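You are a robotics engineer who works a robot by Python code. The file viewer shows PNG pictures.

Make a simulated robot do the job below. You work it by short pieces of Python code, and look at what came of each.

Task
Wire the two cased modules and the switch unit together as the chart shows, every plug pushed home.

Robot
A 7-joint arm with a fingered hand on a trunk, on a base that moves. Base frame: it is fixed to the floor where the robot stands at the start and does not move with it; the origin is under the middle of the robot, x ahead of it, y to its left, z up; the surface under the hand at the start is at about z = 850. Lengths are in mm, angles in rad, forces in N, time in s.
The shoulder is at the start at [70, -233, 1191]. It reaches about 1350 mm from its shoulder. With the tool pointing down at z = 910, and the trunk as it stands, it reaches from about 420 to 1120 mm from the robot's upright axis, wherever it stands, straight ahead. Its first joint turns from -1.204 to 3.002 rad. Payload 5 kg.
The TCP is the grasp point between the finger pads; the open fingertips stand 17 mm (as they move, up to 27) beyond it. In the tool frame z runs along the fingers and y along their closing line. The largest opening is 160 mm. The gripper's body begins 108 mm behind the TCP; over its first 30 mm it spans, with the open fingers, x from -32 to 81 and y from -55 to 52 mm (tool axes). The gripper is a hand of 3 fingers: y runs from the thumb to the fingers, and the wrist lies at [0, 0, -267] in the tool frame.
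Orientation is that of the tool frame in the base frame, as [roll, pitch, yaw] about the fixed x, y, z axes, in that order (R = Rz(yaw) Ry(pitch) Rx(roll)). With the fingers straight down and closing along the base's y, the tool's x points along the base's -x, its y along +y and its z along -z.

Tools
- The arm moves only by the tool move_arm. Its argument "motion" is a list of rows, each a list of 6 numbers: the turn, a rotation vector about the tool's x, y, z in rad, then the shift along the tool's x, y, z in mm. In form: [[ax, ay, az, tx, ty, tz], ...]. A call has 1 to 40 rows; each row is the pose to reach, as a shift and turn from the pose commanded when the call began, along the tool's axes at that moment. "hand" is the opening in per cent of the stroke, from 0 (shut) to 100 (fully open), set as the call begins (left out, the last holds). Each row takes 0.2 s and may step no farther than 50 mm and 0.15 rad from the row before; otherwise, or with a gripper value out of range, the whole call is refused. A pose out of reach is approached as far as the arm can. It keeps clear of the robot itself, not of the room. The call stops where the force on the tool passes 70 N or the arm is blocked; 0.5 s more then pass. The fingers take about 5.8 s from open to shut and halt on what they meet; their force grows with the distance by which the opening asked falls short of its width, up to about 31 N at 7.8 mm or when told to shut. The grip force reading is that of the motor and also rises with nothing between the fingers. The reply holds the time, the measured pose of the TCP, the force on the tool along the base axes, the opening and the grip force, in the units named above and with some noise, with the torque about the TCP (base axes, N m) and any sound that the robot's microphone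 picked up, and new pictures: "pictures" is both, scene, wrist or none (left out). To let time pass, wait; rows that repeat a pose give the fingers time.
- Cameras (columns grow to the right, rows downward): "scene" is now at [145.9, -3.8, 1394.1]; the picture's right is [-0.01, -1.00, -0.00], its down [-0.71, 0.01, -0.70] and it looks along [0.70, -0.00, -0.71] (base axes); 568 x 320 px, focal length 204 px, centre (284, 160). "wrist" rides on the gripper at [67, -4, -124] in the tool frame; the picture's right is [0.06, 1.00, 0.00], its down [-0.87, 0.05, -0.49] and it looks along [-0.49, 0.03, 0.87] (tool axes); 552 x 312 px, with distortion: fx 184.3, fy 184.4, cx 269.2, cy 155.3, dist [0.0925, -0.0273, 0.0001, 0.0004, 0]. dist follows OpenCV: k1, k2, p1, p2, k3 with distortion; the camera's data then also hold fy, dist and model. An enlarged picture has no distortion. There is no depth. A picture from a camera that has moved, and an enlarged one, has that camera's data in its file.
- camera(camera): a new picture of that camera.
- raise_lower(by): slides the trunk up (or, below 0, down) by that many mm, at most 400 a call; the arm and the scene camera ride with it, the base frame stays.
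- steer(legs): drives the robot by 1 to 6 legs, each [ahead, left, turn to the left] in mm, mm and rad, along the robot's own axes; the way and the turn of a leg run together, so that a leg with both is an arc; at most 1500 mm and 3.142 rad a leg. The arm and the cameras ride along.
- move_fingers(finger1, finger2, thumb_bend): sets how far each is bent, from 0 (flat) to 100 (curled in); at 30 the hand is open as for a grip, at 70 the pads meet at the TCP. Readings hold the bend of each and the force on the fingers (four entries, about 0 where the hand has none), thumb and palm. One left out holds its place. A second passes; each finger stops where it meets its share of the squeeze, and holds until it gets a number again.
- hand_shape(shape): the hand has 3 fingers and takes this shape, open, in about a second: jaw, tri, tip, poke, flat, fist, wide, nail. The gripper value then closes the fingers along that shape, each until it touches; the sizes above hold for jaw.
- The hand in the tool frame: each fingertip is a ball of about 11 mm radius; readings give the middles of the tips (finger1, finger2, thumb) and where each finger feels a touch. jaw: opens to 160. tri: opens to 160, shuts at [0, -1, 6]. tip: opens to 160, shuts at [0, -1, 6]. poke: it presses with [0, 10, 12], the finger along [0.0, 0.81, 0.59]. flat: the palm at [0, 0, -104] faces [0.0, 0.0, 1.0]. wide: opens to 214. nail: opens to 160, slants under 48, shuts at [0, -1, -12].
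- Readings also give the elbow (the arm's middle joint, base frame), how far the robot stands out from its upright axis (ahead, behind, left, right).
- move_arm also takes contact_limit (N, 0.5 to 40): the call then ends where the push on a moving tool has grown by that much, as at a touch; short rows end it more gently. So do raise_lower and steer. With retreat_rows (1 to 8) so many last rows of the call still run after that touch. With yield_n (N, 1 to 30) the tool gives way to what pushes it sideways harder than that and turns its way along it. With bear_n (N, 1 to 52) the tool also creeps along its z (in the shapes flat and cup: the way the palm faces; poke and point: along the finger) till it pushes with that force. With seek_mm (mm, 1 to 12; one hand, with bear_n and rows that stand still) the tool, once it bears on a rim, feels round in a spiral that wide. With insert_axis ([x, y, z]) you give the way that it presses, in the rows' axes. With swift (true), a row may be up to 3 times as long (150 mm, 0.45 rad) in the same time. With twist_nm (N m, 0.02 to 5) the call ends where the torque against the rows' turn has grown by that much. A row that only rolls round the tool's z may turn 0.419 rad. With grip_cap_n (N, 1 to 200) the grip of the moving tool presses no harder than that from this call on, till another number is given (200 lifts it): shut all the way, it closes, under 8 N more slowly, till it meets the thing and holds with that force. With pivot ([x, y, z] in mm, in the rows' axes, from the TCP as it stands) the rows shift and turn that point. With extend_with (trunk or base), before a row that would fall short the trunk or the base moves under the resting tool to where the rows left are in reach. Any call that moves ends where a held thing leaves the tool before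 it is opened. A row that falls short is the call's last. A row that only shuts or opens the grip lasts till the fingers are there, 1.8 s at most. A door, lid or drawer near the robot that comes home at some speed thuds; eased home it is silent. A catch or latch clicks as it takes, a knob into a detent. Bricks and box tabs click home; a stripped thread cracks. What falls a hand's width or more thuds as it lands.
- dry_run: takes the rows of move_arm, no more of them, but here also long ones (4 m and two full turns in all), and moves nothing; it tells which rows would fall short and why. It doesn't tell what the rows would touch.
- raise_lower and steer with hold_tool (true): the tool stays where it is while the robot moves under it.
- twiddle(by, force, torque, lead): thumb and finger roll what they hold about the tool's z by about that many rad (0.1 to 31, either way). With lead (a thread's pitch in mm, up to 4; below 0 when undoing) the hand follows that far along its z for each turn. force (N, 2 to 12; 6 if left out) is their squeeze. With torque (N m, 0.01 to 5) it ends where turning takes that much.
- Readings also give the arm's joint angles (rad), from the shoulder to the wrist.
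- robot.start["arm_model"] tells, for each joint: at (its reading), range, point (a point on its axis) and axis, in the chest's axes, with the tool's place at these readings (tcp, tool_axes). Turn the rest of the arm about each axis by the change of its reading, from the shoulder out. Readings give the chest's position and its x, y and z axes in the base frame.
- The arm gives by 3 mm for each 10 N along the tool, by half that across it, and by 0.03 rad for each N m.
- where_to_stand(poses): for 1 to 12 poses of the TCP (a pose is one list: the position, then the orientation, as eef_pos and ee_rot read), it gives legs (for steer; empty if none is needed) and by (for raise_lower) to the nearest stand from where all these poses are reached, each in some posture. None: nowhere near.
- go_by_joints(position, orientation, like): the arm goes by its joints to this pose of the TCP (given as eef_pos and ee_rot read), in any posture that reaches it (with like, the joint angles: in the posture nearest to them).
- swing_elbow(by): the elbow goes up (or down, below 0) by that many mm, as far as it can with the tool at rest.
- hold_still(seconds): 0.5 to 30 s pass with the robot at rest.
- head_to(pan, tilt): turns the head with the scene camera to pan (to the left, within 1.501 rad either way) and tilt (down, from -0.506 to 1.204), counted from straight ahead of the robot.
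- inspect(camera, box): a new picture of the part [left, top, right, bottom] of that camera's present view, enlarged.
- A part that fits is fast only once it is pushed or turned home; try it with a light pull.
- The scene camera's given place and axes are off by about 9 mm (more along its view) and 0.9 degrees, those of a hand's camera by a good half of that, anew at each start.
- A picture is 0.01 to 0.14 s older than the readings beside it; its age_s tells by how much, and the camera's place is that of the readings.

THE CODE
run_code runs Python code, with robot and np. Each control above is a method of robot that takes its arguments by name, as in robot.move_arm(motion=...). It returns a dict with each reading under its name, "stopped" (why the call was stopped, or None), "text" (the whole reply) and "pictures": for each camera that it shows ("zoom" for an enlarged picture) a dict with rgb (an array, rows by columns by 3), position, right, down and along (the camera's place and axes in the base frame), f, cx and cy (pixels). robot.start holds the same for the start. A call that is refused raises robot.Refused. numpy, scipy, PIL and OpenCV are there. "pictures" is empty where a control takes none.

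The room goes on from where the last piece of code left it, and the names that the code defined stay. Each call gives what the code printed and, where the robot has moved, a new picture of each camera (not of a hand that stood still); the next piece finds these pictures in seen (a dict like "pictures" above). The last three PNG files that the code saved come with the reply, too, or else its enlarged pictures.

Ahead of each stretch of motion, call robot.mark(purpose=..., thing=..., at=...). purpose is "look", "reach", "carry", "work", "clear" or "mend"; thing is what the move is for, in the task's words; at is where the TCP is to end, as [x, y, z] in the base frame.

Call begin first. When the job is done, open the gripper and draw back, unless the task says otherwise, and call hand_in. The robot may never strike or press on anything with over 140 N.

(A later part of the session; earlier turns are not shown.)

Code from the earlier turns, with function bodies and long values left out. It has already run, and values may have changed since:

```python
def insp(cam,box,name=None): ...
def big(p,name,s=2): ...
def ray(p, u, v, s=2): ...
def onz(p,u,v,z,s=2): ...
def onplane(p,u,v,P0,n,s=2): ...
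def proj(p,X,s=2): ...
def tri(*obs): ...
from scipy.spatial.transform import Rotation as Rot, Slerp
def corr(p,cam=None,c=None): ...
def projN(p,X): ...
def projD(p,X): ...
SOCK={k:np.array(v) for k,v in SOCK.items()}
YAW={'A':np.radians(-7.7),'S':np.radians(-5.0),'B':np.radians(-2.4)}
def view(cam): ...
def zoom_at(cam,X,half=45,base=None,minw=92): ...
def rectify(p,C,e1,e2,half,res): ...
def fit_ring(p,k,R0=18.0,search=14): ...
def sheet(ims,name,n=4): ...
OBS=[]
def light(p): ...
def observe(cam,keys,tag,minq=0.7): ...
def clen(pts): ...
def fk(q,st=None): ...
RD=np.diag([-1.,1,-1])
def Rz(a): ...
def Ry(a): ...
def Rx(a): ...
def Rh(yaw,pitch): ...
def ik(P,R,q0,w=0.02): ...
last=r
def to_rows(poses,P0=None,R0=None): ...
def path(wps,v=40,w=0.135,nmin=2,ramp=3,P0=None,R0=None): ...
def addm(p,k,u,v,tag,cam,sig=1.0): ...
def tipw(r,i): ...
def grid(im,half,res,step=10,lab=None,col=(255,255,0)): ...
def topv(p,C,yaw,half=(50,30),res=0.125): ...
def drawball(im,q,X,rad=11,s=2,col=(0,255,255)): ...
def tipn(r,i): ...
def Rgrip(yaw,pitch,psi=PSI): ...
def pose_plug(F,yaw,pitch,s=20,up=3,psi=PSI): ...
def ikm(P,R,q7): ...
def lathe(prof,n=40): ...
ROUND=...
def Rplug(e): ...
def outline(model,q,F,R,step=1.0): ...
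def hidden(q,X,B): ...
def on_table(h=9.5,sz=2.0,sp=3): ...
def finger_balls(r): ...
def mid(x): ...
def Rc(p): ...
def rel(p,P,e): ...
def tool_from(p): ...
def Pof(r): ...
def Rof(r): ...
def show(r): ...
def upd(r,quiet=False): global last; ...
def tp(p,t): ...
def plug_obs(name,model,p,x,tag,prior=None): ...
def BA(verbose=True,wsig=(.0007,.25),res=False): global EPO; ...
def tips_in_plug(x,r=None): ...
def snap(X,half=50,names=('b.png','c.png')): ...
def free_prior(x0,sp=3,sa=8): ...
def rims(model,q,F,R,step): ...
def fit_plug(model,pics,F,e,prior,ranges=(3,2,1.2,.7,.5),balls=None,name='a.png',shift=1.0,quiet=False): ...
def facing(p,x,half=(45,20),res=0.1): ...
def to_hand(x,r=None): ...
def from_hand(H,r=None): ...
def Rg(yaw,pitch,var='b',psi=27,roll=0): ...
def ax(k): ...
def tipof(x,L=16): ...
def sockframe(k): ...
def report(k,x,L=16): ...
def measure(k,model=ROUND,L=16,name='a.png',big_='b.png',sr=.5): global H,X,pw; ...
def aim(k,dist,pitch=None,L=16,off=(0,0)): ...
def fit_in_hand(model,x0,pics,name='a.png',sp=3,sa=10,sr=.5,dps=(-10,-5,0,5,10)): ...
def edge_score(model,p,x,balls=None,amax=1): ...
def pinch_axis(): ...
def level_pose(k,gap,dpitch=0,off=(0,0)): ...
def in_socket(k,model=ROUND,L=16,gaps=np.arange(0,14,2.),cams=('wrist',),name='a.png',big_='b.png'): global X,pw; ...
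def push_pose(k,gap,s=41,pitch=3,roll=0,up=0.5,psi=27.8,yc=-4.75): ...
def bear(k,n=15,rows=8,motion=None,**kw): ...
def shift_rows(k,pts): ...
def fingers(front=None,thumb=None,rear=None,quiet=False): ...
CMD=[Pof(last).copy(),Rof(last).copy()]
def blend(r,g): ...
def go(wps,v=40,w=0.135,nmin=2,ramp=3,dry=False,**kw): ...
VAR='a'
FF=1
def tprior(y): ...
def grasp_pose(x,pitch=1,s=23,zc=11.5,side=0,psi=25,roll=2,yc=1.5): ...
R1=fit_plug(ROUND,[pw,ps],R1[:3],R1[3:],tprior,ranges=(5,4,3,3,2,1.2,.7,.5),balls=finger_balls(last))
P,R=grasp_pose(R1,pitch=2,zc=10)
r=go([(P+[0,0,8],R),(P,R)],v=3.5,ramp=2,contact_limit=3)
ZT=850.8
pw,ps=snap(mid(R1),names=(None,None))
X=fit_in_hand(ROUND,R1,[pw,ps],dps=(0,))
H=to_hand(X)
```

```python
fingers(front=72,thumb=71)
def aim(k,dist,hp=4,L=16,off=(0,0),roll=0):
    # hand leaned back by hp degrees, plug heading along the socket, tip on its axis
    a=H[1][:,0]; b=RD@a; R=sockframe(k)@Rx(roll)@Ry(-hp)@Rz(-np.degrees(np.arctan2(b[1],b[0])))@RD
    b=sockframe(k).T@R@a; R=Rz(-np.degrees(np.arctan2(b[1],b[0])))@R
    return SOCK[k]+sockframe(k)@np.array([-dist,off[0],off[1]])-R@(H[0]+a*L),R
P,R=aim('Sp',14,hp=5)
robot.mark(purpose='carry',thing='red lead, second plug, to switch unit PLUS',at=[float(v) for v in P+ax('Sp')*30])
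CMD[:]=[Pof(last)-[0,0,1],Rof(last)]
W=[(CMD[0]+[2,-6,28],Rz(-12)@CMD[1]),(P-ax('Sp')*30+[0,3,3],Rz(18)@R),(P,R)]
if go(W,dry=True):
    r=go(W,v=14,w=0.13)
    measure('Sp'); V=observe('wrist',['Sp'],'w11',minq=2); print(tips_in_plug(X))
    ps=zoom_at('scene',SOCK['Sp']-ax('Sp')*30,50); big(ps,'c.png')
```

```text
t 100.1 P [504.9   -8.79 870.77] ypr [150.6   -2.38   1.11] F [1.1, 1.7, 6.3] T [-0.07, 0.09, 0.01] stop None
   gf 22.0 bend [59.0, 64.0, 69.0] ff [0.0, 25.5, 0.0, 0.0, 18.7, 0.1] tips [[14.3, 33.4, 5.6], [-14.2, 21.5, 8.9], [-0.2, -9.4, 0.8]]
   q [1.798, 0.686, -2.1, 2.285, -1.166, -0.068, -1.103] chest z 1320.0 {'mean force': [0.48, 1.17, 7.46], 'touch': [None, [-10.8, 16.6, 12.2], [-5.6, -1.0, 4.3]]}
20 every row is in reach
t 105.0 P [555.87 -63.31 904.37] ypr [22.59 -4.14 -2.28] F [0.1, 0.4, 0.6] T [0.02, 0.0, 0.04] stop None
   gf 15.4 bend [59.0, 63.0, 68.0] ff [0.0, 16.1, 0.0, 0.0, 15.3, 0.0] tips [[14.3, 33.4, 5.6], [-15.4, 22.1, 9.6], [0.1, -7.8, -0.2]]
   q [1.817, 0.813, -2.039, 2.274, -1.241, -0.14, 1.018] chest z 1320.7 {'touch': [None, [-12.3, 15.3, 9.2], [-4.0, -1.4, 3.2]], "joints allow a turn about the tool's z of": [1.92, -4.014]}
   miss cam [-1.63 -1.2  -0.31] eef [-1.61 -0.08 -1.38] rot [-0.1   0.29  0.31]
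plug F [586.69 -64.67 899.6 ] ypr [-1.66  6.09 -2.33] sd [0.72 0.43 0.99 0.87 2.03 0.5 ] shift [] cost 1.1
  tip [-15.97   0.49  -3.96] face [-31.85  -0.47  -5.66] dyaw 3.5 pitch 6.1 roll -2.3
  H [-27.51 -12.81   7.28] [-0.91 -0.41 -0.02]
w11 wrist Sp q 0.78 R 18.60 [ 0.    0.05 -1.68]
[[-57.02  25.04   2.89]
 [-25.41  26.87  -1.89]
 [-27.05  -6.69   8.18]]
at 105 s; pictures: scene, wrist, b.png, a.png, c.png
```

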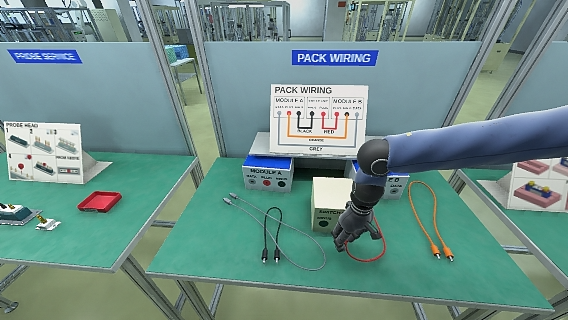

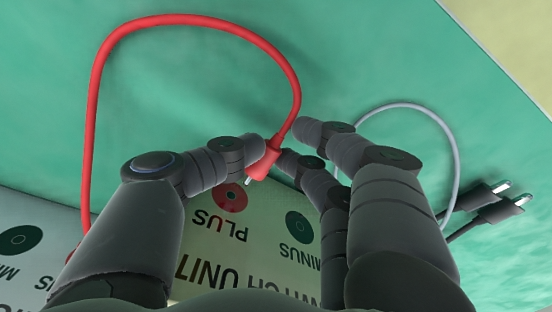

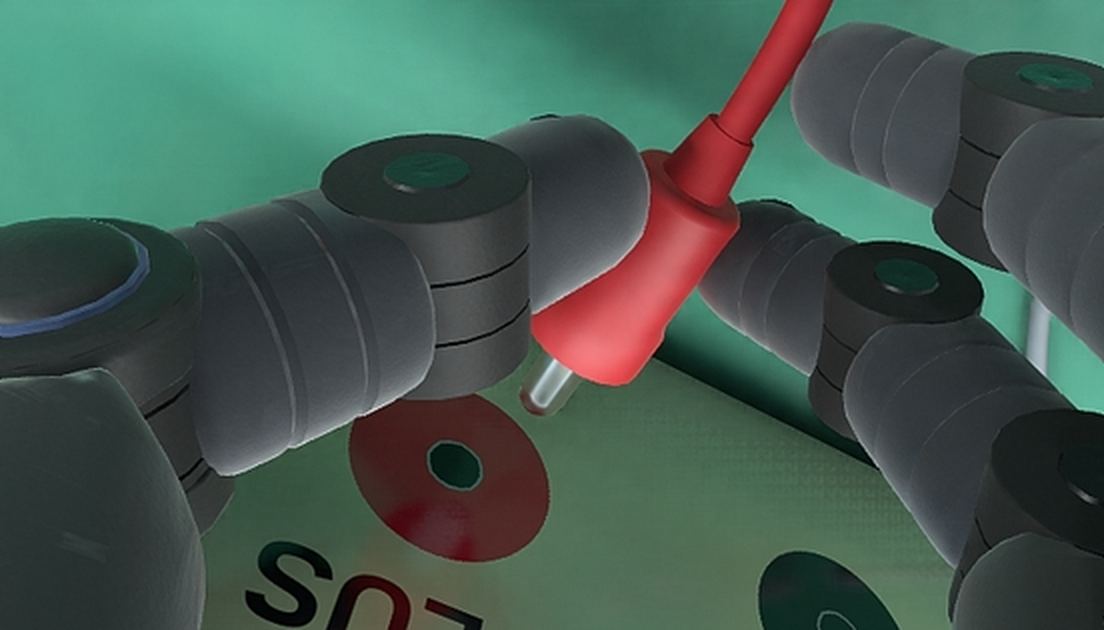

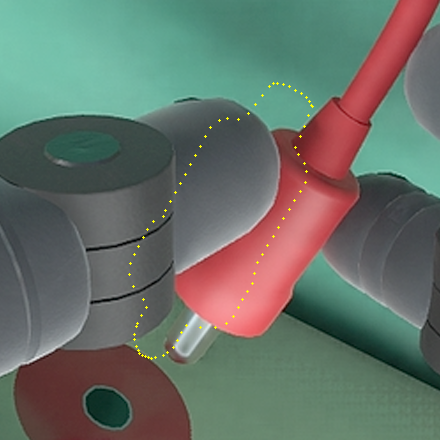

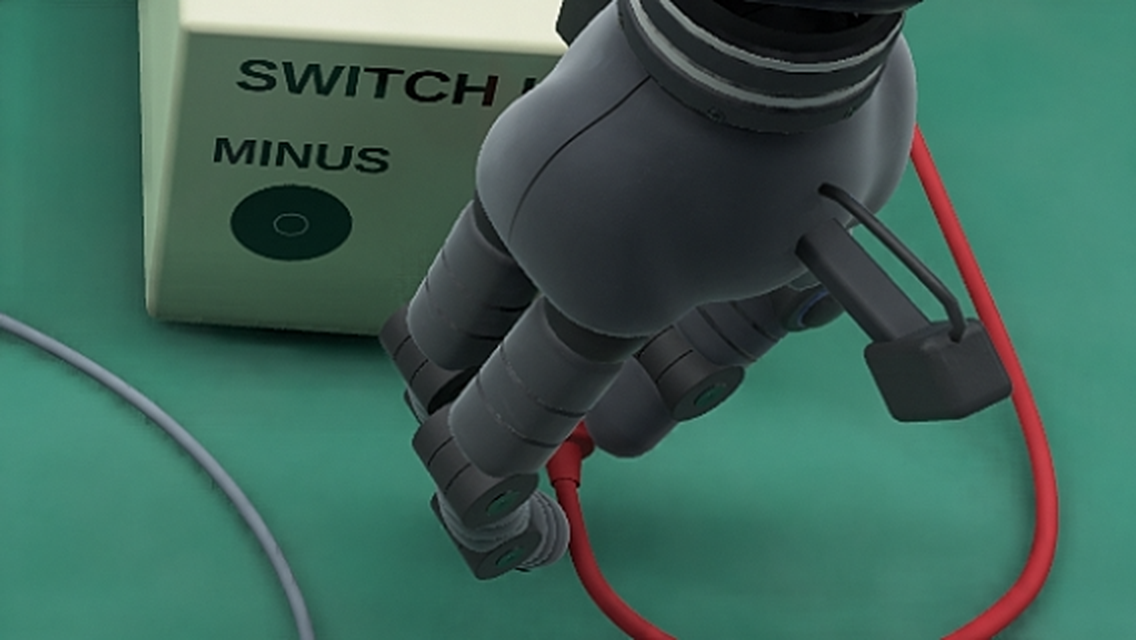

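```python
HM=np.array([-7.5,-2.6,5.7])
H=(np.array([-27.87,-13.8,6.0]),H[1])
LOC={}
def measure(k,model=ROUND,L=16,name='a.png',big_='b.png',sr=.5,ring=True,dps=(-8,-4,0,4,8)):
    global H,X,pw,HM
    m=pinch_axis()[1]; H=(H[0]+m-HM,H[1]); HM=m
    x0=from_hand(H); pw=zoom_at('wrist',x0[:3]-ax(k)*2,48)
    if big_: big(pw,big_)
    X=fit_in_hand(model,x0,[pw],name=name,sp=1.5,sr=sr,dps=dps); H=to_hand(X); report(k,X,L); print('  H',H[0],H[1][:,0],'pinch in plug',H[1].T@(m-H[0]))
    if ring:
        uv,q,R_,Xr,vis=fit_ring(pw,k); print('  ring q %.2f R %.2f'%(q,R_),sockframe(k).T@(Xr-SOCK[k])); LOC[k]=(light(pw),uv,q)
measure('Sp',big_=None); measure('Sp',big_=None)
def keep(k,tag): p,uv,q=LOC[k]; OBS.append(dict(p=p,k=k,uv=uv,tag=tag,q=q))
keep('Sp','w11'); V=observe('wrist',['Sm','Bm'],'w11'); V=observe('scene',['Sm','Am','Ad'],'s11')
BA(True,wsig=(.001,.5)); measure('Sp',big_=None); print(tips_in_plug(X))
```

```text
plug F [583.22 -58.37 901.74] ypr [-6.43  6.95 -2.31] sd [0.49 0.26 0.69 0.57 1.62 0.5 ] shift [] cost 1.2
  tip [-19.99   5.13  -1.59] face [-35.86   5.49  -3.52] dyaw -1.3 pitch 7.0 roll -2.3
  H [-26.89  -5.76   4.81] [-0.87 -0.48 -0.04] pinch in plug [-23.06   1.95   1.09]
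  ring q 0.78 R 18.56 [ 0.    0.1  -1.55]
plug F [583.27 -58.34 901.65] ypr [-6.34  6.72 -2.3 ] sd [0.5  0.27 0.71 0.6  1.7  0.5 ] shift [] cost 1.0
  tip [-19.93   5.19  -1.74] face [-35.82   5.53  -3.61] dyaw -1.2 pitch 6.7 roll -2.3
  H [-26.94  -5.74   4.91] [-0.88 -0.48 -0.03] pinch in plug [-23.09   1.94   1.09]
  ring q 0.78 R 18.59 [ 0.   0.1 -1.6]
w11 wrist Sm q 1.00 R 18.66 [ 0.19  2.11 -1.92]
w11 wrist Bm q 0.78 R 18.37 [-0.07 -1.69  0.71]
s11 scene Sm q 1.00 R 18.19 [ 0.02  0.17 -0.05]
s11 scene Am q 0.98 R 18.17 [ 0.01  0.08 -0.07]
s11 scene Ad q 0.97 R 18.07 [ 0.04  0.26 -0.09]
cost 84.5 n 89 yaw [-8.21 -5.32 -2.72] epoch [-0.05 -0.01 -0.26] spacing 140.05
scene [ 0.29 -0.09  0.29] [  4.89 -13.67  15.61] sd [0.09 0.07 0.05] [0.9  1.   0.75]
wrist [-0.17  0.33 -0.18] [ 5.    2.51 -4.97] sd [0.08 0.08 0.06] [0.39 0.41 0.69]
Ad [865.77 309.41 905.03] [0.55 0.42 0.61]
Ap [855.77 240.08 904.98] [0.47 0.39 0.59]
Am [845.76 170.79 904.95] [0.47 0.4  0.61]
Sm [624.78  12.97 905.1 ] [0.34 0.29 0.6 ]
Sp [617.37 -66.65 904.85] [0.4  0.31 0.61]
Bp [ 798.47 -185.72  905.07] [0.49 0.47 0.61]
Bm [ 795.15 -255.7   905.06] [0.55 0.52 0.6 ]
Bd [ 791.83 -325.66  905.05] [0.66 0.58 0.62]
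R2 [622.33 363.79 861.82] [0.47 0.38 0.73]
s0 rms 0.18 [ 0.45  0.36 -0.4 ] [ 0.06  0.02 -0.  ]
s1 rms 0.95 [ 0.12  0.11 -0.  ] [ 0.01 -0.04 -0.01]
s11 rms 0.10 [-0.    0.04 -0.01] [0.01 0.   0.  ]
s2 rms 0.93 [ 0.02  0.14 -0.05] [0.05 0.01 0.04]
s3 rms 0.28 [-0.04 -0.31 -0.05] [-0.06  0.01 -0.01]
s4 rms 0.84 [-0.05 -0.06  0.12] [-0.02 -0.   -0.02]
s6 rms 0.08 [-0.03  0.02  0.03] [ 0.    0.01 -0.  ]
s7 rms 0.09 [-0.02  0.05 -0.01] [0.01 0.   0.  ]
w0 rms 0.76 [ 0.87 -1.01 -0.78] [-0.5  -0.32 -0.22]
w1 rms 0.90 [-0.95 -0.11  0.03] [ 0.14  0.14 -0.62]
w11 rms 0.52 [0.15 0.85 0.5 ] [-0.14  0.29  0.92]
w3 rms 0.50 [-0.46  0.41  0.09] [0.25 0.3  0.09]
w4 rms 0.86 [ 0.01 -0.61  0.41] [-0.37 -0.15 -0.07]
w5 rms 1.77 [0.23 0.44 0.08] [ 0.63 -0.33 -0.05]
w6 rms 0.58 [ 0.13  0.09 -0.1 ] [ 0.14  0.03 -0.15]
w7 rms 0.43 [-0.13 -0.21 -0.46] [-0.59  0.22 -0.  ]
w8 rms 0.23 [0.07 0.28 0.16] [ 0.5  -0.15  0.04]
plug F [584.04 -57.94 901.35] ypr [-6.39  6.1  -2.29] sd [0.55 0.27 0.74 0.59 1.69 0.5 ] shift [] cost 1.2
  tip [-18.09   5.28  -1.8 ] face [-34.     5.58  -3.51] dyaw -1.1 pitch 6.1 roll -2.3
  H [-27.77  -5.65   5.26] [-0.88 -0.48 -0.02] pinch in plug [-23.78   1.44   1.19]
  ring q 0.77 R 18.31 [-0.   -0.25  0.08]
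[[-55.7   13.85   1.01]
 [-24.34  18.32  -3.75]
 [-23.23 -15.35   6.02]]
at 105 s; pictures: a.png
```

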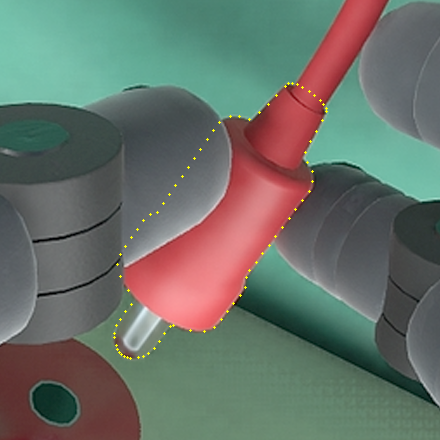

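```python
P,R=aim('Sp',1.5,hp=4)
r=go([(P-ax('Sp')*6,R),(P,R)],v=5,ramp=2)
measure('Sp')
```

```text
t 106.4 P [570.99 -73.49 905.19] ypr [23.57 -3.39 -1.75] F [-2.3, 0.8, 0.0] T [0.03, 0.03, 0.1] stop None
   gf 16.2 bend [59.0, 63.0, 68.0] ff [0.1, 16.2, 0.0, 0.1, 15.3, 0.1] tips [[14.3, 33.4, 5.6], [-15.4, 22.1, 9.6], [0.1, -7.8, -0.2]]
   q [1.819, 0.826, -2.033, 2.231, -1.241, -0.106, 0.948] chest z 1320.7 {'touch': [None, [-11.6, 15.2, 8.6], [-3.9, -1.3, 4.0]], "joints allow a turn about the tool's z of": [2.094, -4.014]}
   miss cam [-1.01 -2.56 -1.53] eef [-1.2  -0.47 -1.52] rot [ 0.12  0.18 -0.06]
plug F [599.02 -67.47 901.72] ypr [-5.42  5.57 -2.17] sd [0.52 0.27 0.73 0.58 1.66 0.5 ] shift [] cost 1.2
  tip [-2.27 -2.55 -1.58] face [-18.19  -2.52  -3.14] dyaw -0.1 pitch 5.6 roll -2.2
  H [-27.84  -5.53   5.3 ] [-0.87 -0.48 -0.03] pinch in plug [-23.78   1.28   1.38]
  ring q 0.68 R 18.35 [ 0.   -1.62 -1.02]
at 106 s; pictures: scene, wrist, b.png, a.png
```

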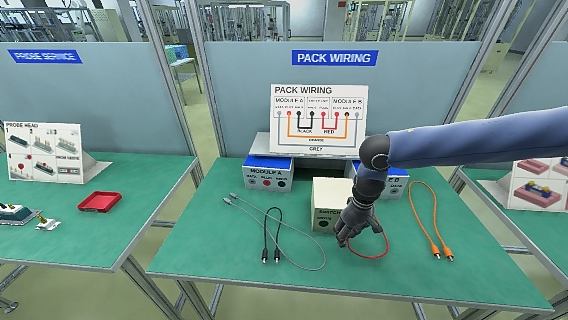

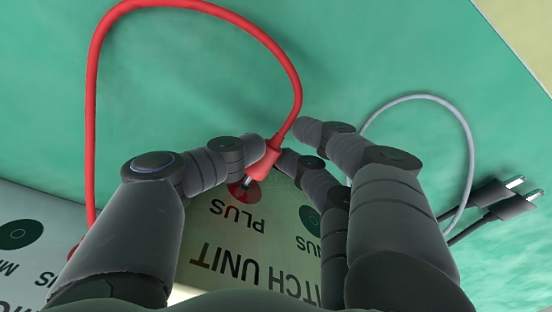

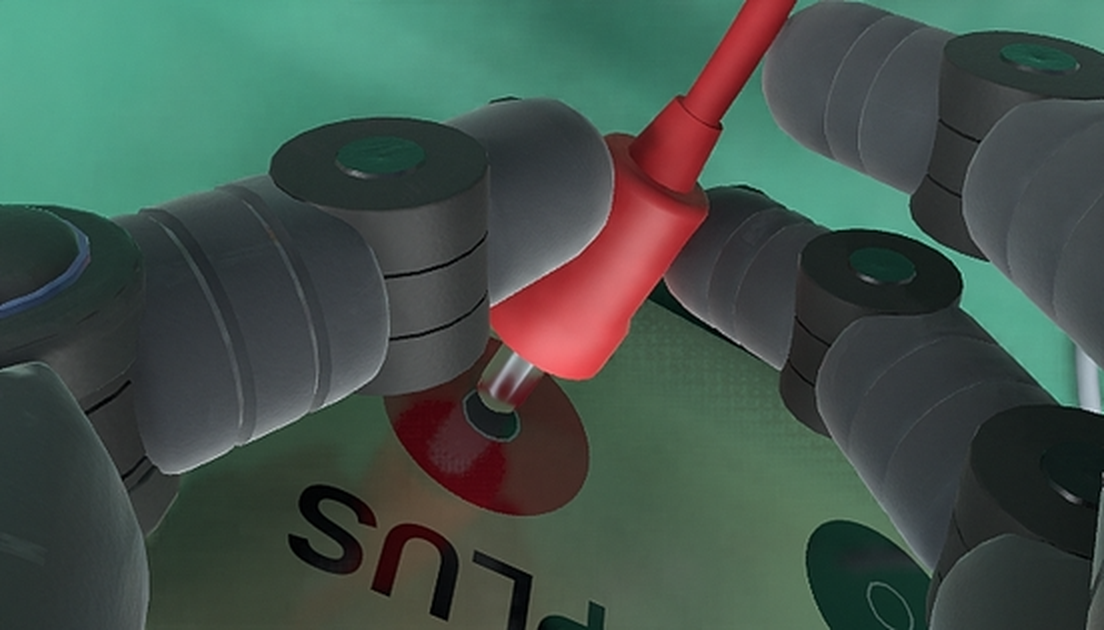

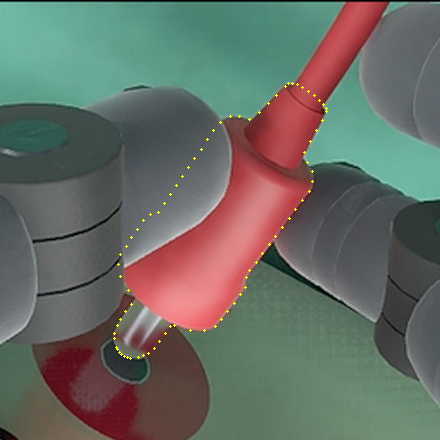

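```python
print(pw['age_s'],pw['position'])
r=upd(robot.hold_still(seconds=0.5))
measure('Sp',name=None); print(pw['age_s'],pw['position'])
```

```text
0.043 [ 503.4 -103.2 1025.4]
t 106.9 P [570.99 -73.45 905.36] ypr [23.6  -3.44 -1.77] F [-2.4, 0.0, -1.2] T [-0.01, 0.02, 0.04] stop None
   gf 15.8 bend [59.0, 63.0, 68.0] ff [0.0, 16.2, 0.0, 0.0, 15.6, 0.0] tips [[14.3, 33.4, 5.6], [-15.4, 22.1, 9.6], [0.1, -7.8, -0.2]]
   q [1.819, 0.826, -2.033, 2.231, -1.241, -0.106, 0.948] chest z 1320.7 {'mean force': [-1.82, -0.19, -0.47], 'touch': [None, [-11.8, 14.9, 9.0], [-4.0, -1.3, 4.1]]}
plug F [599.12 -67.37 901.72] ypr [-5.42  5.61 -2.14] sd [0.53 0.28 0.74 0.59 1.69 0.5 ] shift [] cost 1.3
  tip [-2.18 -2.44 -1.57] face [-18.1   -2.41  -3.14] dyaw -0.1 pitch 5.6 roll -2.1
  H [-27.94  -5.53   5.5 ] [-0.87 -0.48 -0.03] pinch in plug [-23.86   1.21   1.57]
  ring q 0.71 R 18.31 [ 0.   -1.41 -1.13]
0.053 [ 503.3 -103.2 1025.5]
at 107 s; pictures: scene, wrist, b.png
```

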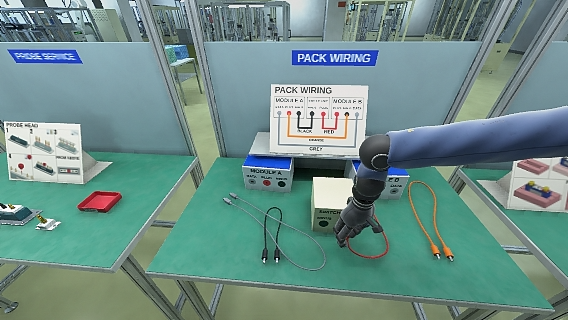

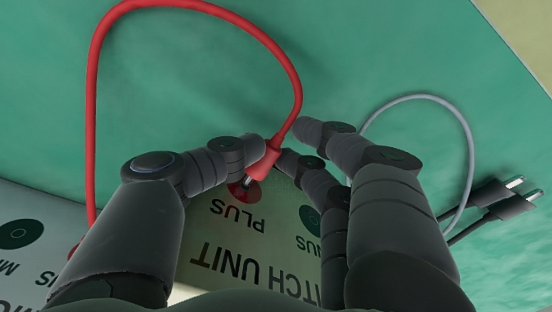

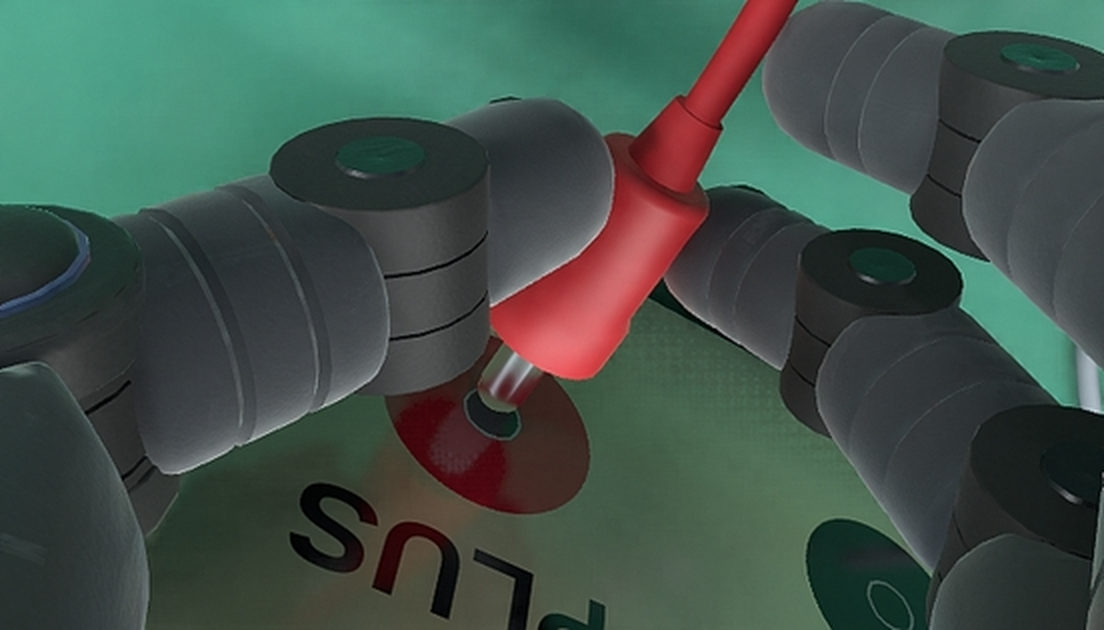

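```python
robot.mark(purpose='work',thing='red plug into switch unit PLUS',at=[float(v) for v in Pof(last)+ax('Sp')*18+[0,0,5]])
S=sockframe('Sp'); P0=CMD[0].copy(); R=CMD[1].copy()
r=go([(P0+S@[0,.9,1.5],R),(P0+S@[3,1,2.3],R),(P0+S@[7,1,4.5],R)],v=1.4,ramp=1,contact_limit=5)
measure('Sp')
```

```text
t 109.1 P [576.52 -72.85 908.26] ypr [23.55 -3.37 -1.81] F [-1.8, -1.0, 0.4] T [-0.01, 0.0, 0.02] stop stopped in row 8: the force on the tool changed by as much as was asked; the commanded pose now lies on the row's line, as far along as the tool got
   gf 16.3 bend [58.0, 63.0, 68.0] ff [0.1, 16.3, 0.0, 0.0, 16.7, 0.0] tips [[14.3, 33.8, 5.6], [-15.4, 22.1, 9.6], [0.1, -7.8, -0.2]]
   q [1.82, 0.824, -2.028, 2.224, -1.246, -0.099, 0.944] chest z 1320.7 {'touch': [None, [-12.1, 15.1, 9.5], [-4.6, -0.7, 4.1]], "joints allow a turn about the tool's z of": [2.094, -4.014], 'stopped in row 8': "the force on the tool changed by as much as was asked; the commanded pose now lies on the row's line, as far along as the tool got"}
   miss cam [-2.28 -1.84 -2.57] eef [-3.39 -0.78 -2.14] rot [ 0.03  0.13 -0.07]
plug F [604.69 -66.72 904.05] ypr [-5.35  3.55 -2.22] sd [0.51 0.34 0.91 0.95 2.8  0.5 ] shift [] cost 1.2
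  tip [ 3.35 -1.26  0.19] face [-12.62  -1.25  -0.8 ] dyaw -0.0 pitch 3.6 roll -2.2
  H [-27.98  -5.45   6.04] [-0.88 -0.48  0.  ] pinch in plug [-23.89   1.18   1.28]
  ring q 0.56 R 17.27 [ 0.   -0.45  0.7 ]
at 109 s; pictures: scene, wrist, b.png, a.png
```

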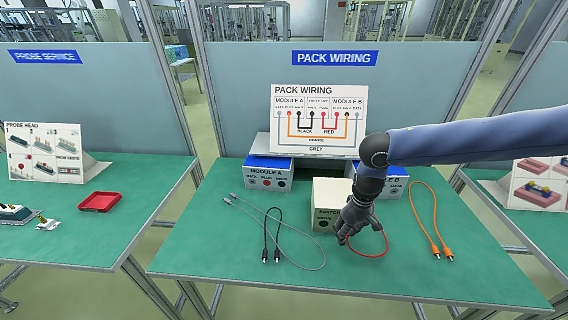

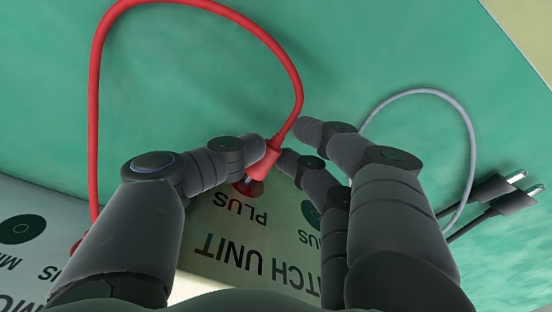

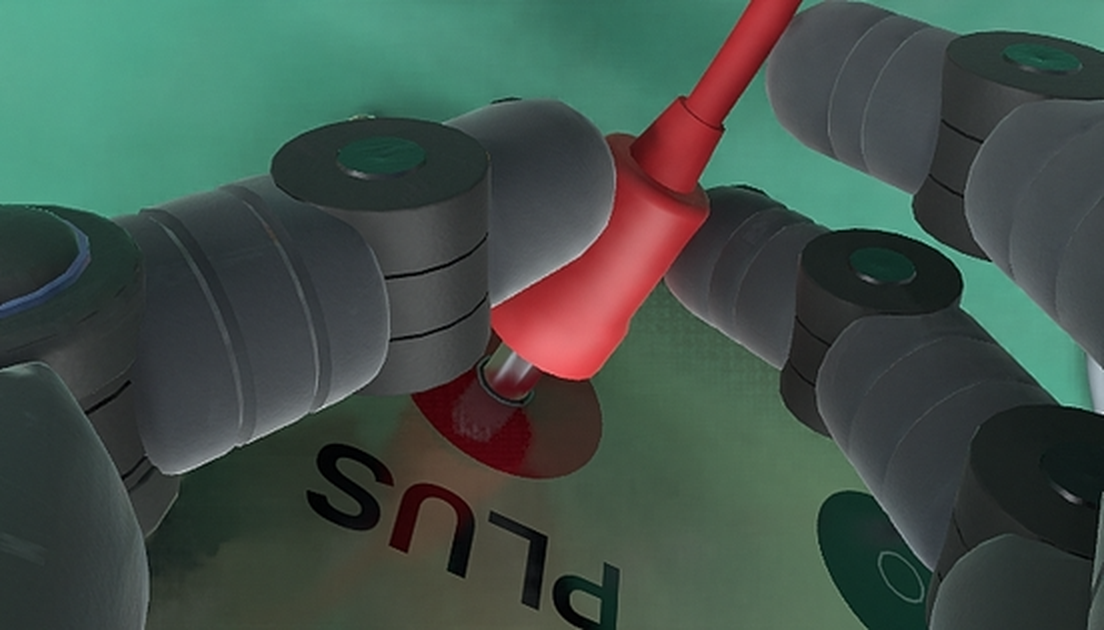

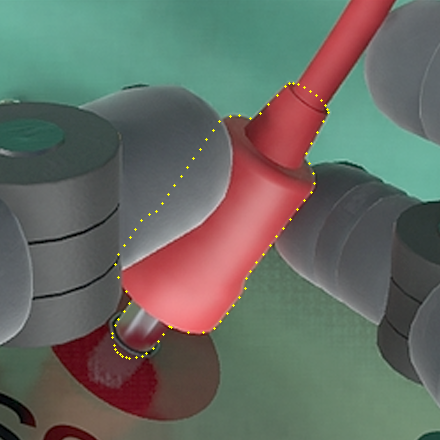

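```python
def lean_rows(k,dpitch,dy,dz,n=7,hold=0):
    u,m=pinch_axis(); P0,R0=Pof(last),Rof(last); uw=R0@u; uw*=np.sign(uw@sockframe(k)[:,1]); c=P0+R0@m; out=[]
    for t in np.arange(1,n+1)/n:
        R=Rot.from_rotvec(-uw*np.radians(dpitch)*t).as_matrix()@R0; out.append((c+sockframe(k)@np.array([0,dy,dz])*min(1,2*t)-R@m,R))
    return to_rows(out+[out[-1]]*hold)
r=bear('Sp',7,motion=lean_rows('Sp',18,0.3,2.2))
in_socket('Sp',gaps=[2,4,6,8,10,12])
```

```text
t 110.8 P [574.64 -73.54 908.49] ypr [ 30.32 -17.59 -11.01] F [-10.1, -2.0, -1.3] T [-0.04, 0.15, -0.04] stop None
   gf 13.2 bend [59.0, 64.0, 70.0] ff [0.1, 12.3, 0.0, 0.0, 15.0, 0.0] tips [[14.8, 32.8, 6.4], [-15.5, 19.3, 9.4], [-0.5, -11.0, 5.5]]
   q [1.796, 0.85, -2.051, 2.381, -1.23, -0.48, 0.967] chest z 1321.5 {'touch': [None, [-10.5, 13.5, 11.0], [-4.3, -3.5, 9.8]], "joints allow a turn about the tool's z of": [2.094, -3.84]}
   moved [-1.81 -0.86  0.23]
  tip [11.32  0.4  -0.29] face [-4.67 -0.16  0.01] dyaw 2.0 pitch -1.1 roll -0.0
[[-63.09  10.68 -13.98]
 [-31.47  15.25  -4.58]
 [-29.8  -18.43   0.08]]
at 111 s; pictures: scene, wrist, b.png, a.png
```

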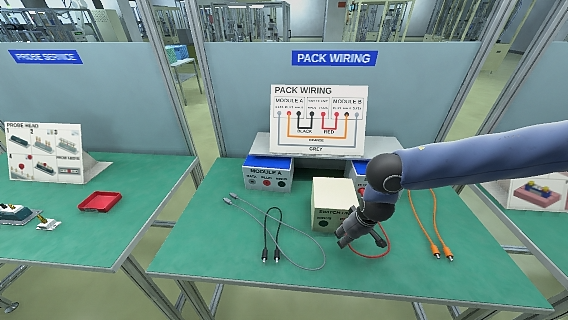

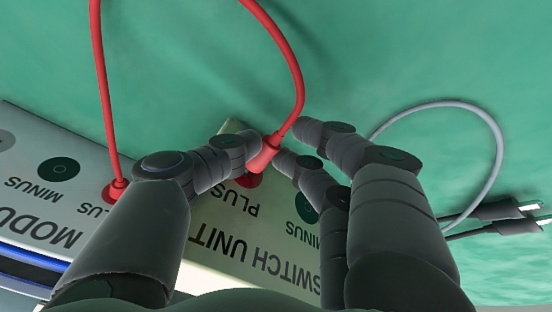

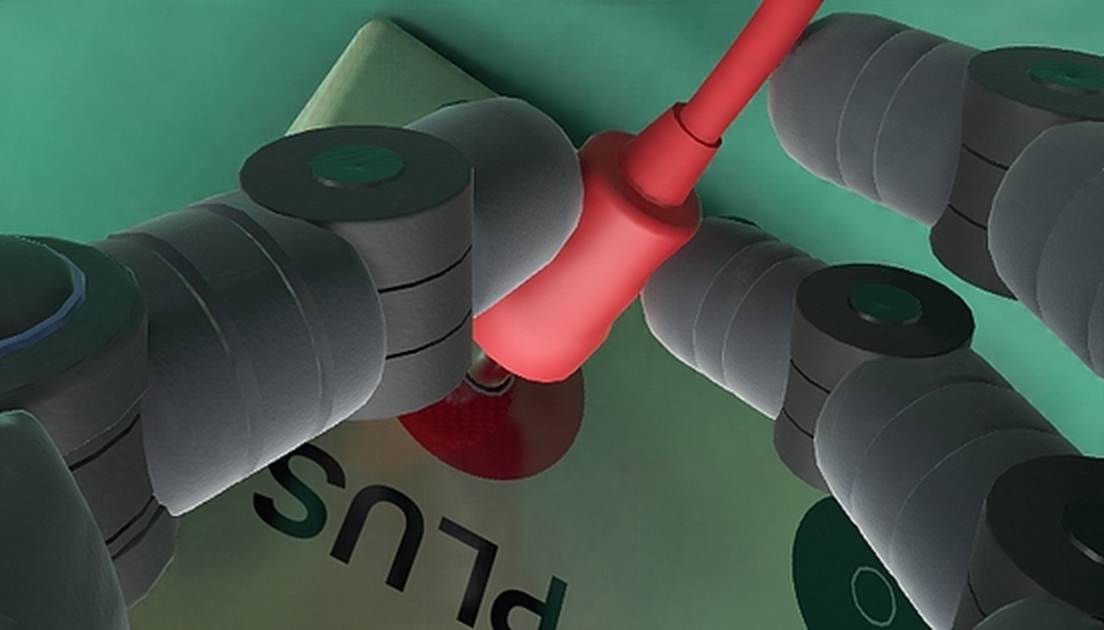

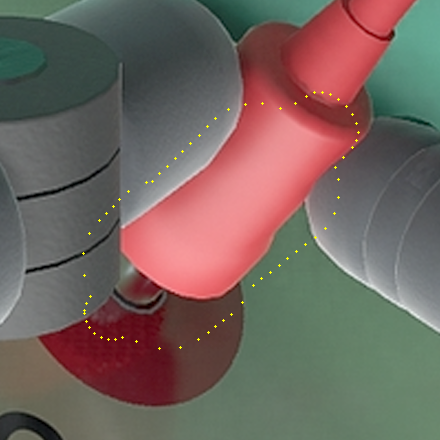

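```python
def in_socket(k,model=ROUND,L=16,gaps=None,cams=('wrist',),name='a.png',big_='b.png',s0=23):
    global X,pw
    y=np.degrees(YAW[k[0]]); S=sockframe(k); B=finger_balls(last); m=S.T@(Pof(last)+Rof(last)@pinch_axis()[1]-SOCK[k])
    if gaps is None: gaps=np.clip(-m[0]-s0+np.array([-1.5,0,1.5,3,5]),0,30)
    pics=[zoom_at(c,SOCK[k]-ax(k)*18,45) for c in cams]; pw=pics[0]
    if big_: big(pw,big_)
    def pr(v):
        a=Rplug(v[3:])[:,0]; t=((SOCK[k]-v[:3])@ax(k))/(a@ax(k)); mm=S.T@(v[:3]+a*t-SOCK[k])
        return np.r_[mm[1:]/0.8,(v[3]-y)/5,v[4]/5,v[5]/(.5 if model is ROUND else 3)]
    best=None
    for g in gaps:
        x=fit_plug(model,pics,SOCK[k]-ax(k)*g,[y,0,0],pr,ranges=(2.5,1.5,1.2,.7,.5),balls=B,name=None,quiet=True); s=edge_score(model,pics[0],x,B)
        if best is None or s>best[0]: best=(s,x)
    X=fit_plug(model,pics,best[1][:3],best[1][3:],pr,ranges=(.5,),balls=B,name=name,quiet=True); report(k,X,L)
    T=tips_in_plug(X); print('  pinch in socket',m,'in plug',(T[FF]+T[2])/2,'rear',T[1-FF],'F',S.T@np.array(last.get('mean force',last['force'])))
in_socket('Sp',big_=None)
```

```text
tip [ 0.17 -0.39 -0.09] face [-15.8   -0.13  -1.08] dyaw -0.9 pitch 3.6 roll 0.0
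  pinch in socket [-35.26  -2.8   -1.67] in plug [-19.42  -2.99   0.61] rear [-53.3    7.61  -8.43] F [-9.87 -2.93 -1.3 ]
at 111 s; pictures: a.png
```

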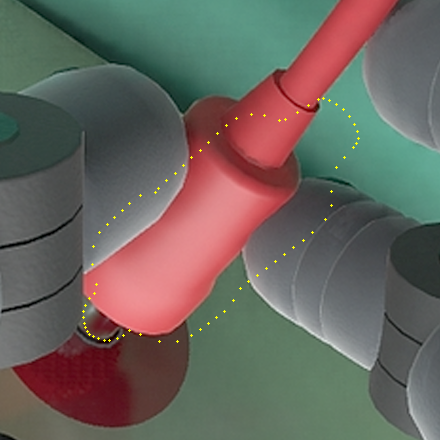

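```python
def in_socket(k,model=ROUND,L=16,gaps=None,cams=('wrist',),name='a.png',big_='b.png',s0=23):
    global X,pw,MS
    y=np.degrees(YAW[k[0]]); S=sockframe(k); B=finger_balls(last); m=S.T@(Pof(last)+Rof(last)@pinch_axis()[1]-SOCK[k]); MS=m
    if gaps is None:
        gaps=np.clip(-m[0]-s0+np.array([-1.5,0.5,2.5,5]),0,30); dirs=[m+[0,a,b] for a,b in ((0,-1),(-2,-1),(2,-1),(0,-3))]
    else: dirs=[np.array([-1.,0,0])]
    pics=[zoom_at(c,SOCK[k]-ax(k)*18,45) for c in cams]; pw=pics[0]
    if big_: big(pw,big_)
    def pr(v):
        a=Rplug(v[3:])[:,0]; t=((SOCK[k]-v[:3])@ax(k))/(a@ax(k)); mm=S.T@(v[:3]+a*t-SOCK[k])
        return np.r_[mm[1:]/0.8,(v[3]-y)/8,v[4]/6,v[5]/(.5 if model is ROUND else 3)]
    best=None
    for g in gaps:
      for d in dirs:
        d=d/np.linalg.norm(d); e=[y+np.degrees(np.arctan2(-d[1],-d[0])),np.degrees(np.arcsin(-d[2])),0]
        x=fit_plug(model,pics,SOCK[k]+S@d*g,e,pr,ranges=(2.5,1.5,1,.6),balls=B,name=None,quiet=True); s=edge_score(model,pics[0],x,B)
        if best is None or s>best[0]: best=(s,x)
    X=fit_plug(model,pics,best[1][:3],best[1][3:],pr,ranges=(.5,),balls=B,name=name,quiet=True); report(k,X,L)
    T=tips_in_plug(X); print('  score %.2f pinch in socket'%best[0],m,'in plug',(T[FF]+T[2])/2,'rear',T[1-FF],'F',S.T@np.array(last.get('mean force',last['force'])))
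in_socket('Sp',big_=None)
```

```text
tip [ 1.67 -1.11 -0.16] face [-14.22  -2.38  -1.57] dyaw 4.6 pitch 5.1 roll -0.0
  score 2.72 pinch in socket [-35.26  -2.8   -1.67] in plug [-20.94   1.25   1.76] rear [-53.88  14.99  -6.49] F [-9.87 -2.93 -1.3 ]
at 111 s; pictures: a.png
```

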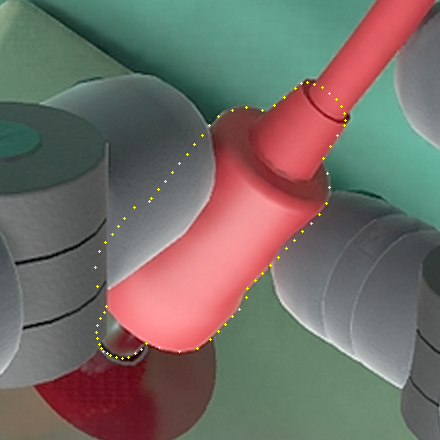

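```python
def ramp_rows(k,dy,dz,n=4,hold=4): return shift_rows(k,[(dy*t,dz*t) for t in np.arange(1,n+1)/n]+[(dy,dz)]*hold)
r=bear('Sp',8,motion=ramp_rows('Sp',3,3.2))
in_socket('Sp',s0=21)
```

```text
t 112.5 P [575.31 -71.32 912.56] ypr [ 30.09 -17.66 -11.15] F [-7.6, -3.6, -1.3] T [-0.05, 0.1, -0.1] stop None
   gf 13.8 bend [59.0, 65.0, 70.0] ff [0.1, 11.6, 0.1, 0.0, 15.9, 0.0] tips [[14.8, 32.8, 6.4], [-14.9, 18.8, 9.0], [-0.5, -11.0, 5.5]]
   q [1.799, 0.843, -2.047, 2.382, -1.237, -0.476, 0.983] chest z 1321.5 {'mean force': [-8.35, -3.25, -1.78], 'touch': [None, [-11.1, 13.2, 11.0], [-4.2, -4.0, 9.8]], "joints allow a turn about the tool's z of": [1.92, -3.84]}
   moved [0.46 2.27 4.07]
  tip [ 3.02 -0.65 -0.21] face [-12.97  -1.22  -0.69] dyaw 2.1 pitch 1.7 roll 0.0
  score 2.42 pinch in socket [-34.92  -0.95   2.55] in plug [-21.83   1.06   3.89] rear [-54.54  13.89  -6.5 ] F [-8.01 -4.01 -1.78]
at 113 s; pictures: scene, wrist, b.png, a.png
```

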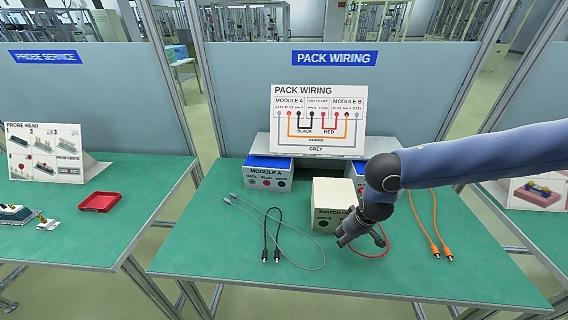

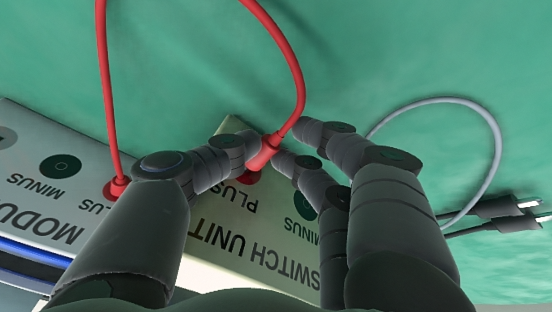

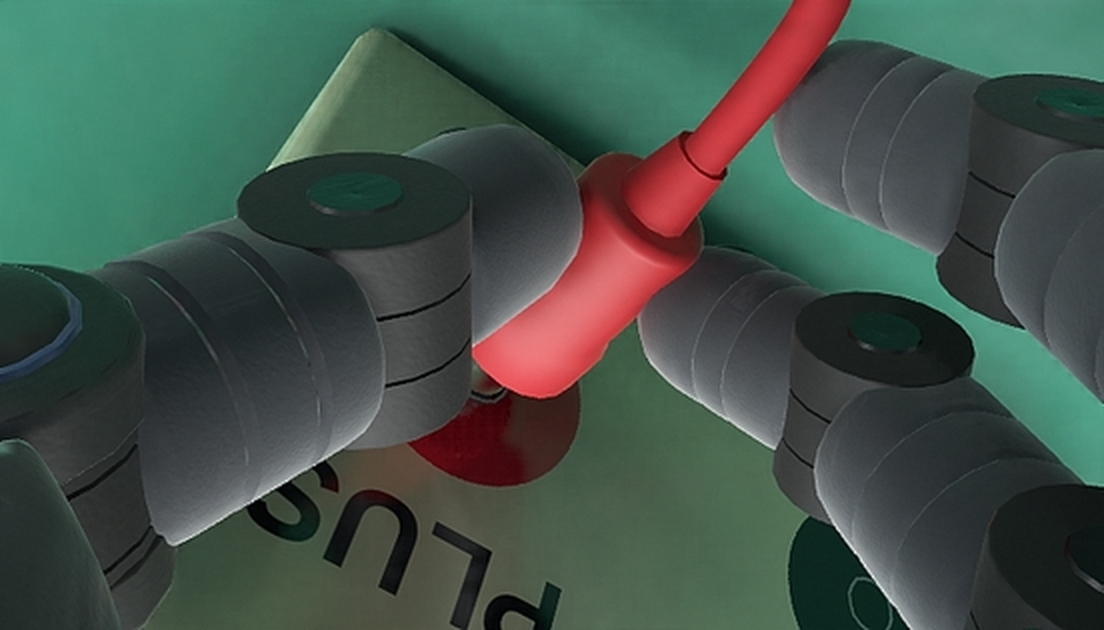

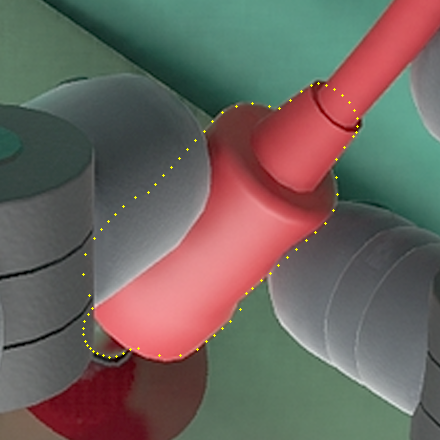

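```python
def adj_rows(k,dy=0,dz=0,dyaw=0,dpitch=0,n=4,hold=4):
    u,m=pinch_axis(); P0,R0=Pof(last),Rof(last); S=sockframe(k); c=P0+R0@m; out=[]
    for t in np.arange(1,n+1)/n:
        R=S@Rz(dyaw*t)@Ry(-dpitch*t)@S.T@R0; out.append((c+S@np.array([0,dy,dz])*t-R@m,R))
    return to_rows(out+[out[-1]]*hold)
def uinfo(k):
    u=sockframe(k).T@Rof(last)@pinch_axis()[0]; u*=np.sign(u[1]); print('  pinch axis: yaw %.1f roll %.1f'%(np.degrees(np.arctan2(-u[0],u[1])),np.degrees(np.arcsin(u[2]))))
uinfo('Sp')
r=bear('Sp',9,motion=adj_rows('Sp',dyaw=-5,dpitch=-2))
in_socket('Sp',s0=21); uinfo('Sp')
```

```text
pinch axis: yaw 5.4 roll -7.6
t 116.4 P [577.34 -68.75 913.13] ypr [ 25.35 -16.11  -9.76] F [-8.1, 0.1, -0.9] T [0.02, 0.1, 0.07] stop None
   gf 12.8 bend [59.0, 65.0, 70.0] ff [0.0, 12.2, 0.1, 0.0, 14.0, 0.1] tips [[14.8, 32.8, 6.4], [-14.9, 18.8, 9.0], [-0.5, -11.0, 5.5]]
   q [1.805, 0.822, -2.04, 2.365, -1.262, -0.428, 1.072] chest z 1321.5 {'mean force': [-8.77, -0.66, -0.27], 'touch': [None, [-10.6, 13.3, 10.7], [-4.2, -3.9, 10.4]], "joints allow a turn about the tool's z of": [1.92, -4.014]}
   moved [1.78 2.75 0.57]
  tip [ 4.21 -0.4   0.09] face [-11.79  -0.23   0.1 ] dyaw -0.6 pitch -0.0 roll 0.0
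  score 2.72 pinch in socket [-32.77   1.32   2.92] in plug [-21.     1.33   2.8 ] rear [-53.37  15.16  -7.37] F [-8.67 -1.47 -0.27]
  pinch axis: yaw 1.3 roll -7.2
at 116 s; pictures: scene, wrist, b.png, a.png
```

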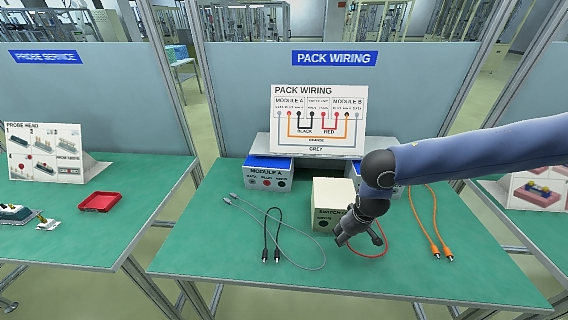

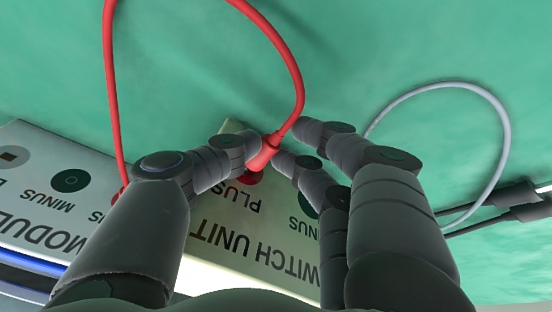

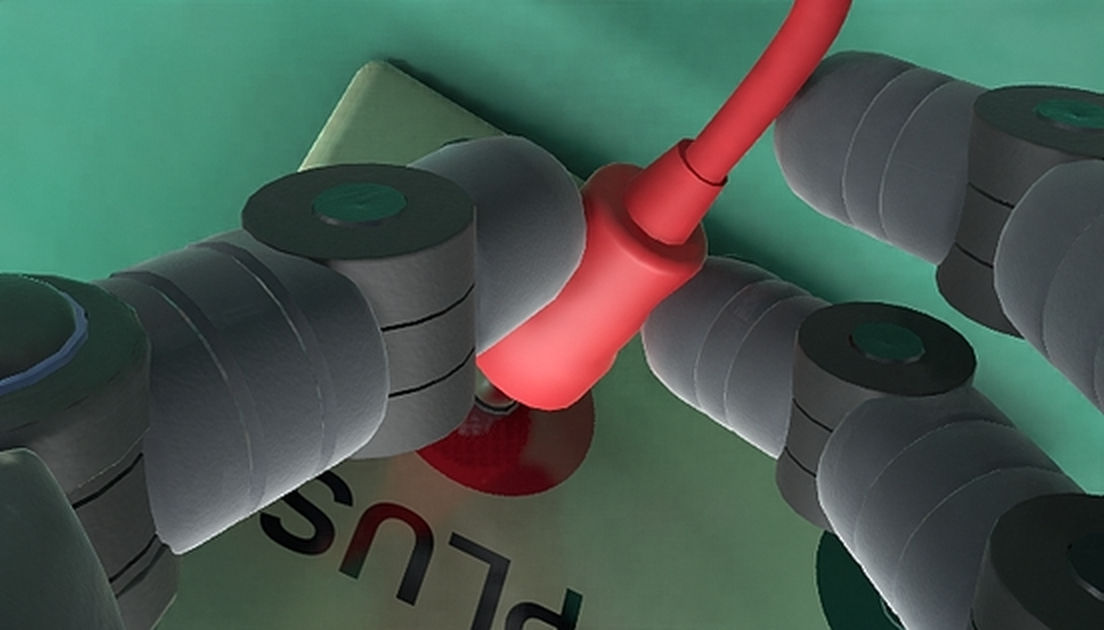

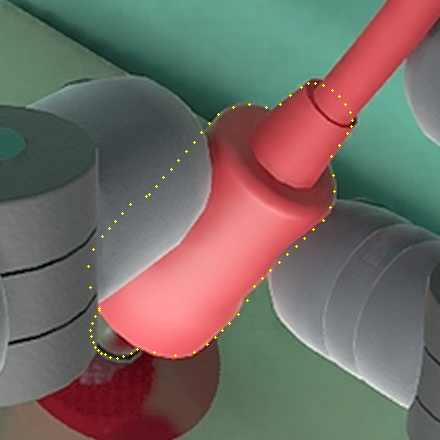

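```python
r=bear('Sp',14.5,motion=adj_rows('Sp',dyaw=-1,n=3,hold=9))
in_socket('Sp',s0=20); uinfo('Sp')
```

```text
t 119.0 P [578.86 -68.66 912.64] ypr [ 24.17 -16.15  -9.54] F [-13.9, -2.7, 4.7] T [0.01, 0.09, 0.05] stop None
   gf 15.7 bend [59.0, 65.0, 70.0] ff [0.0, 13.4, 0.1, 0.0, 17.4, 0.1] tips [[14.8, 32.8, 6.4], [-14.9, 18.8, 9.0], [-0.5, -11.0, 5.5]]
   q [1.803, 0.82, -2.037, 2.354, -1.265, -0.421, 1.086] chest z 1321.7 {'mean force': [-12.37, -0.43, 1.89], 'touch': [None, [-11.4, 12.6, 11.4], [-3.5, -4.1, 9.6]], "joints allow a turn about the tool's z of": [1.92, -4.014]}
   moved [ 1.5   0.23 -0.49]
  tip [ 5.66 -0.26  0.32] face [-10.33   0.08  -0.3 ] dyaw -1.2 pitch 2.2 roll 0.0
  score 2.75 pinch in socket [-31.14   1.43   2.44] in plug [-20.71   0.91   3.54] rear [-53.33  15.07  -5.27] F [-12.28  -1.58   1.89]
  pinch axis: yaw 0.2 roll -7.0
at 119 s; pictures: scene, wrist, b.png, a.png
```

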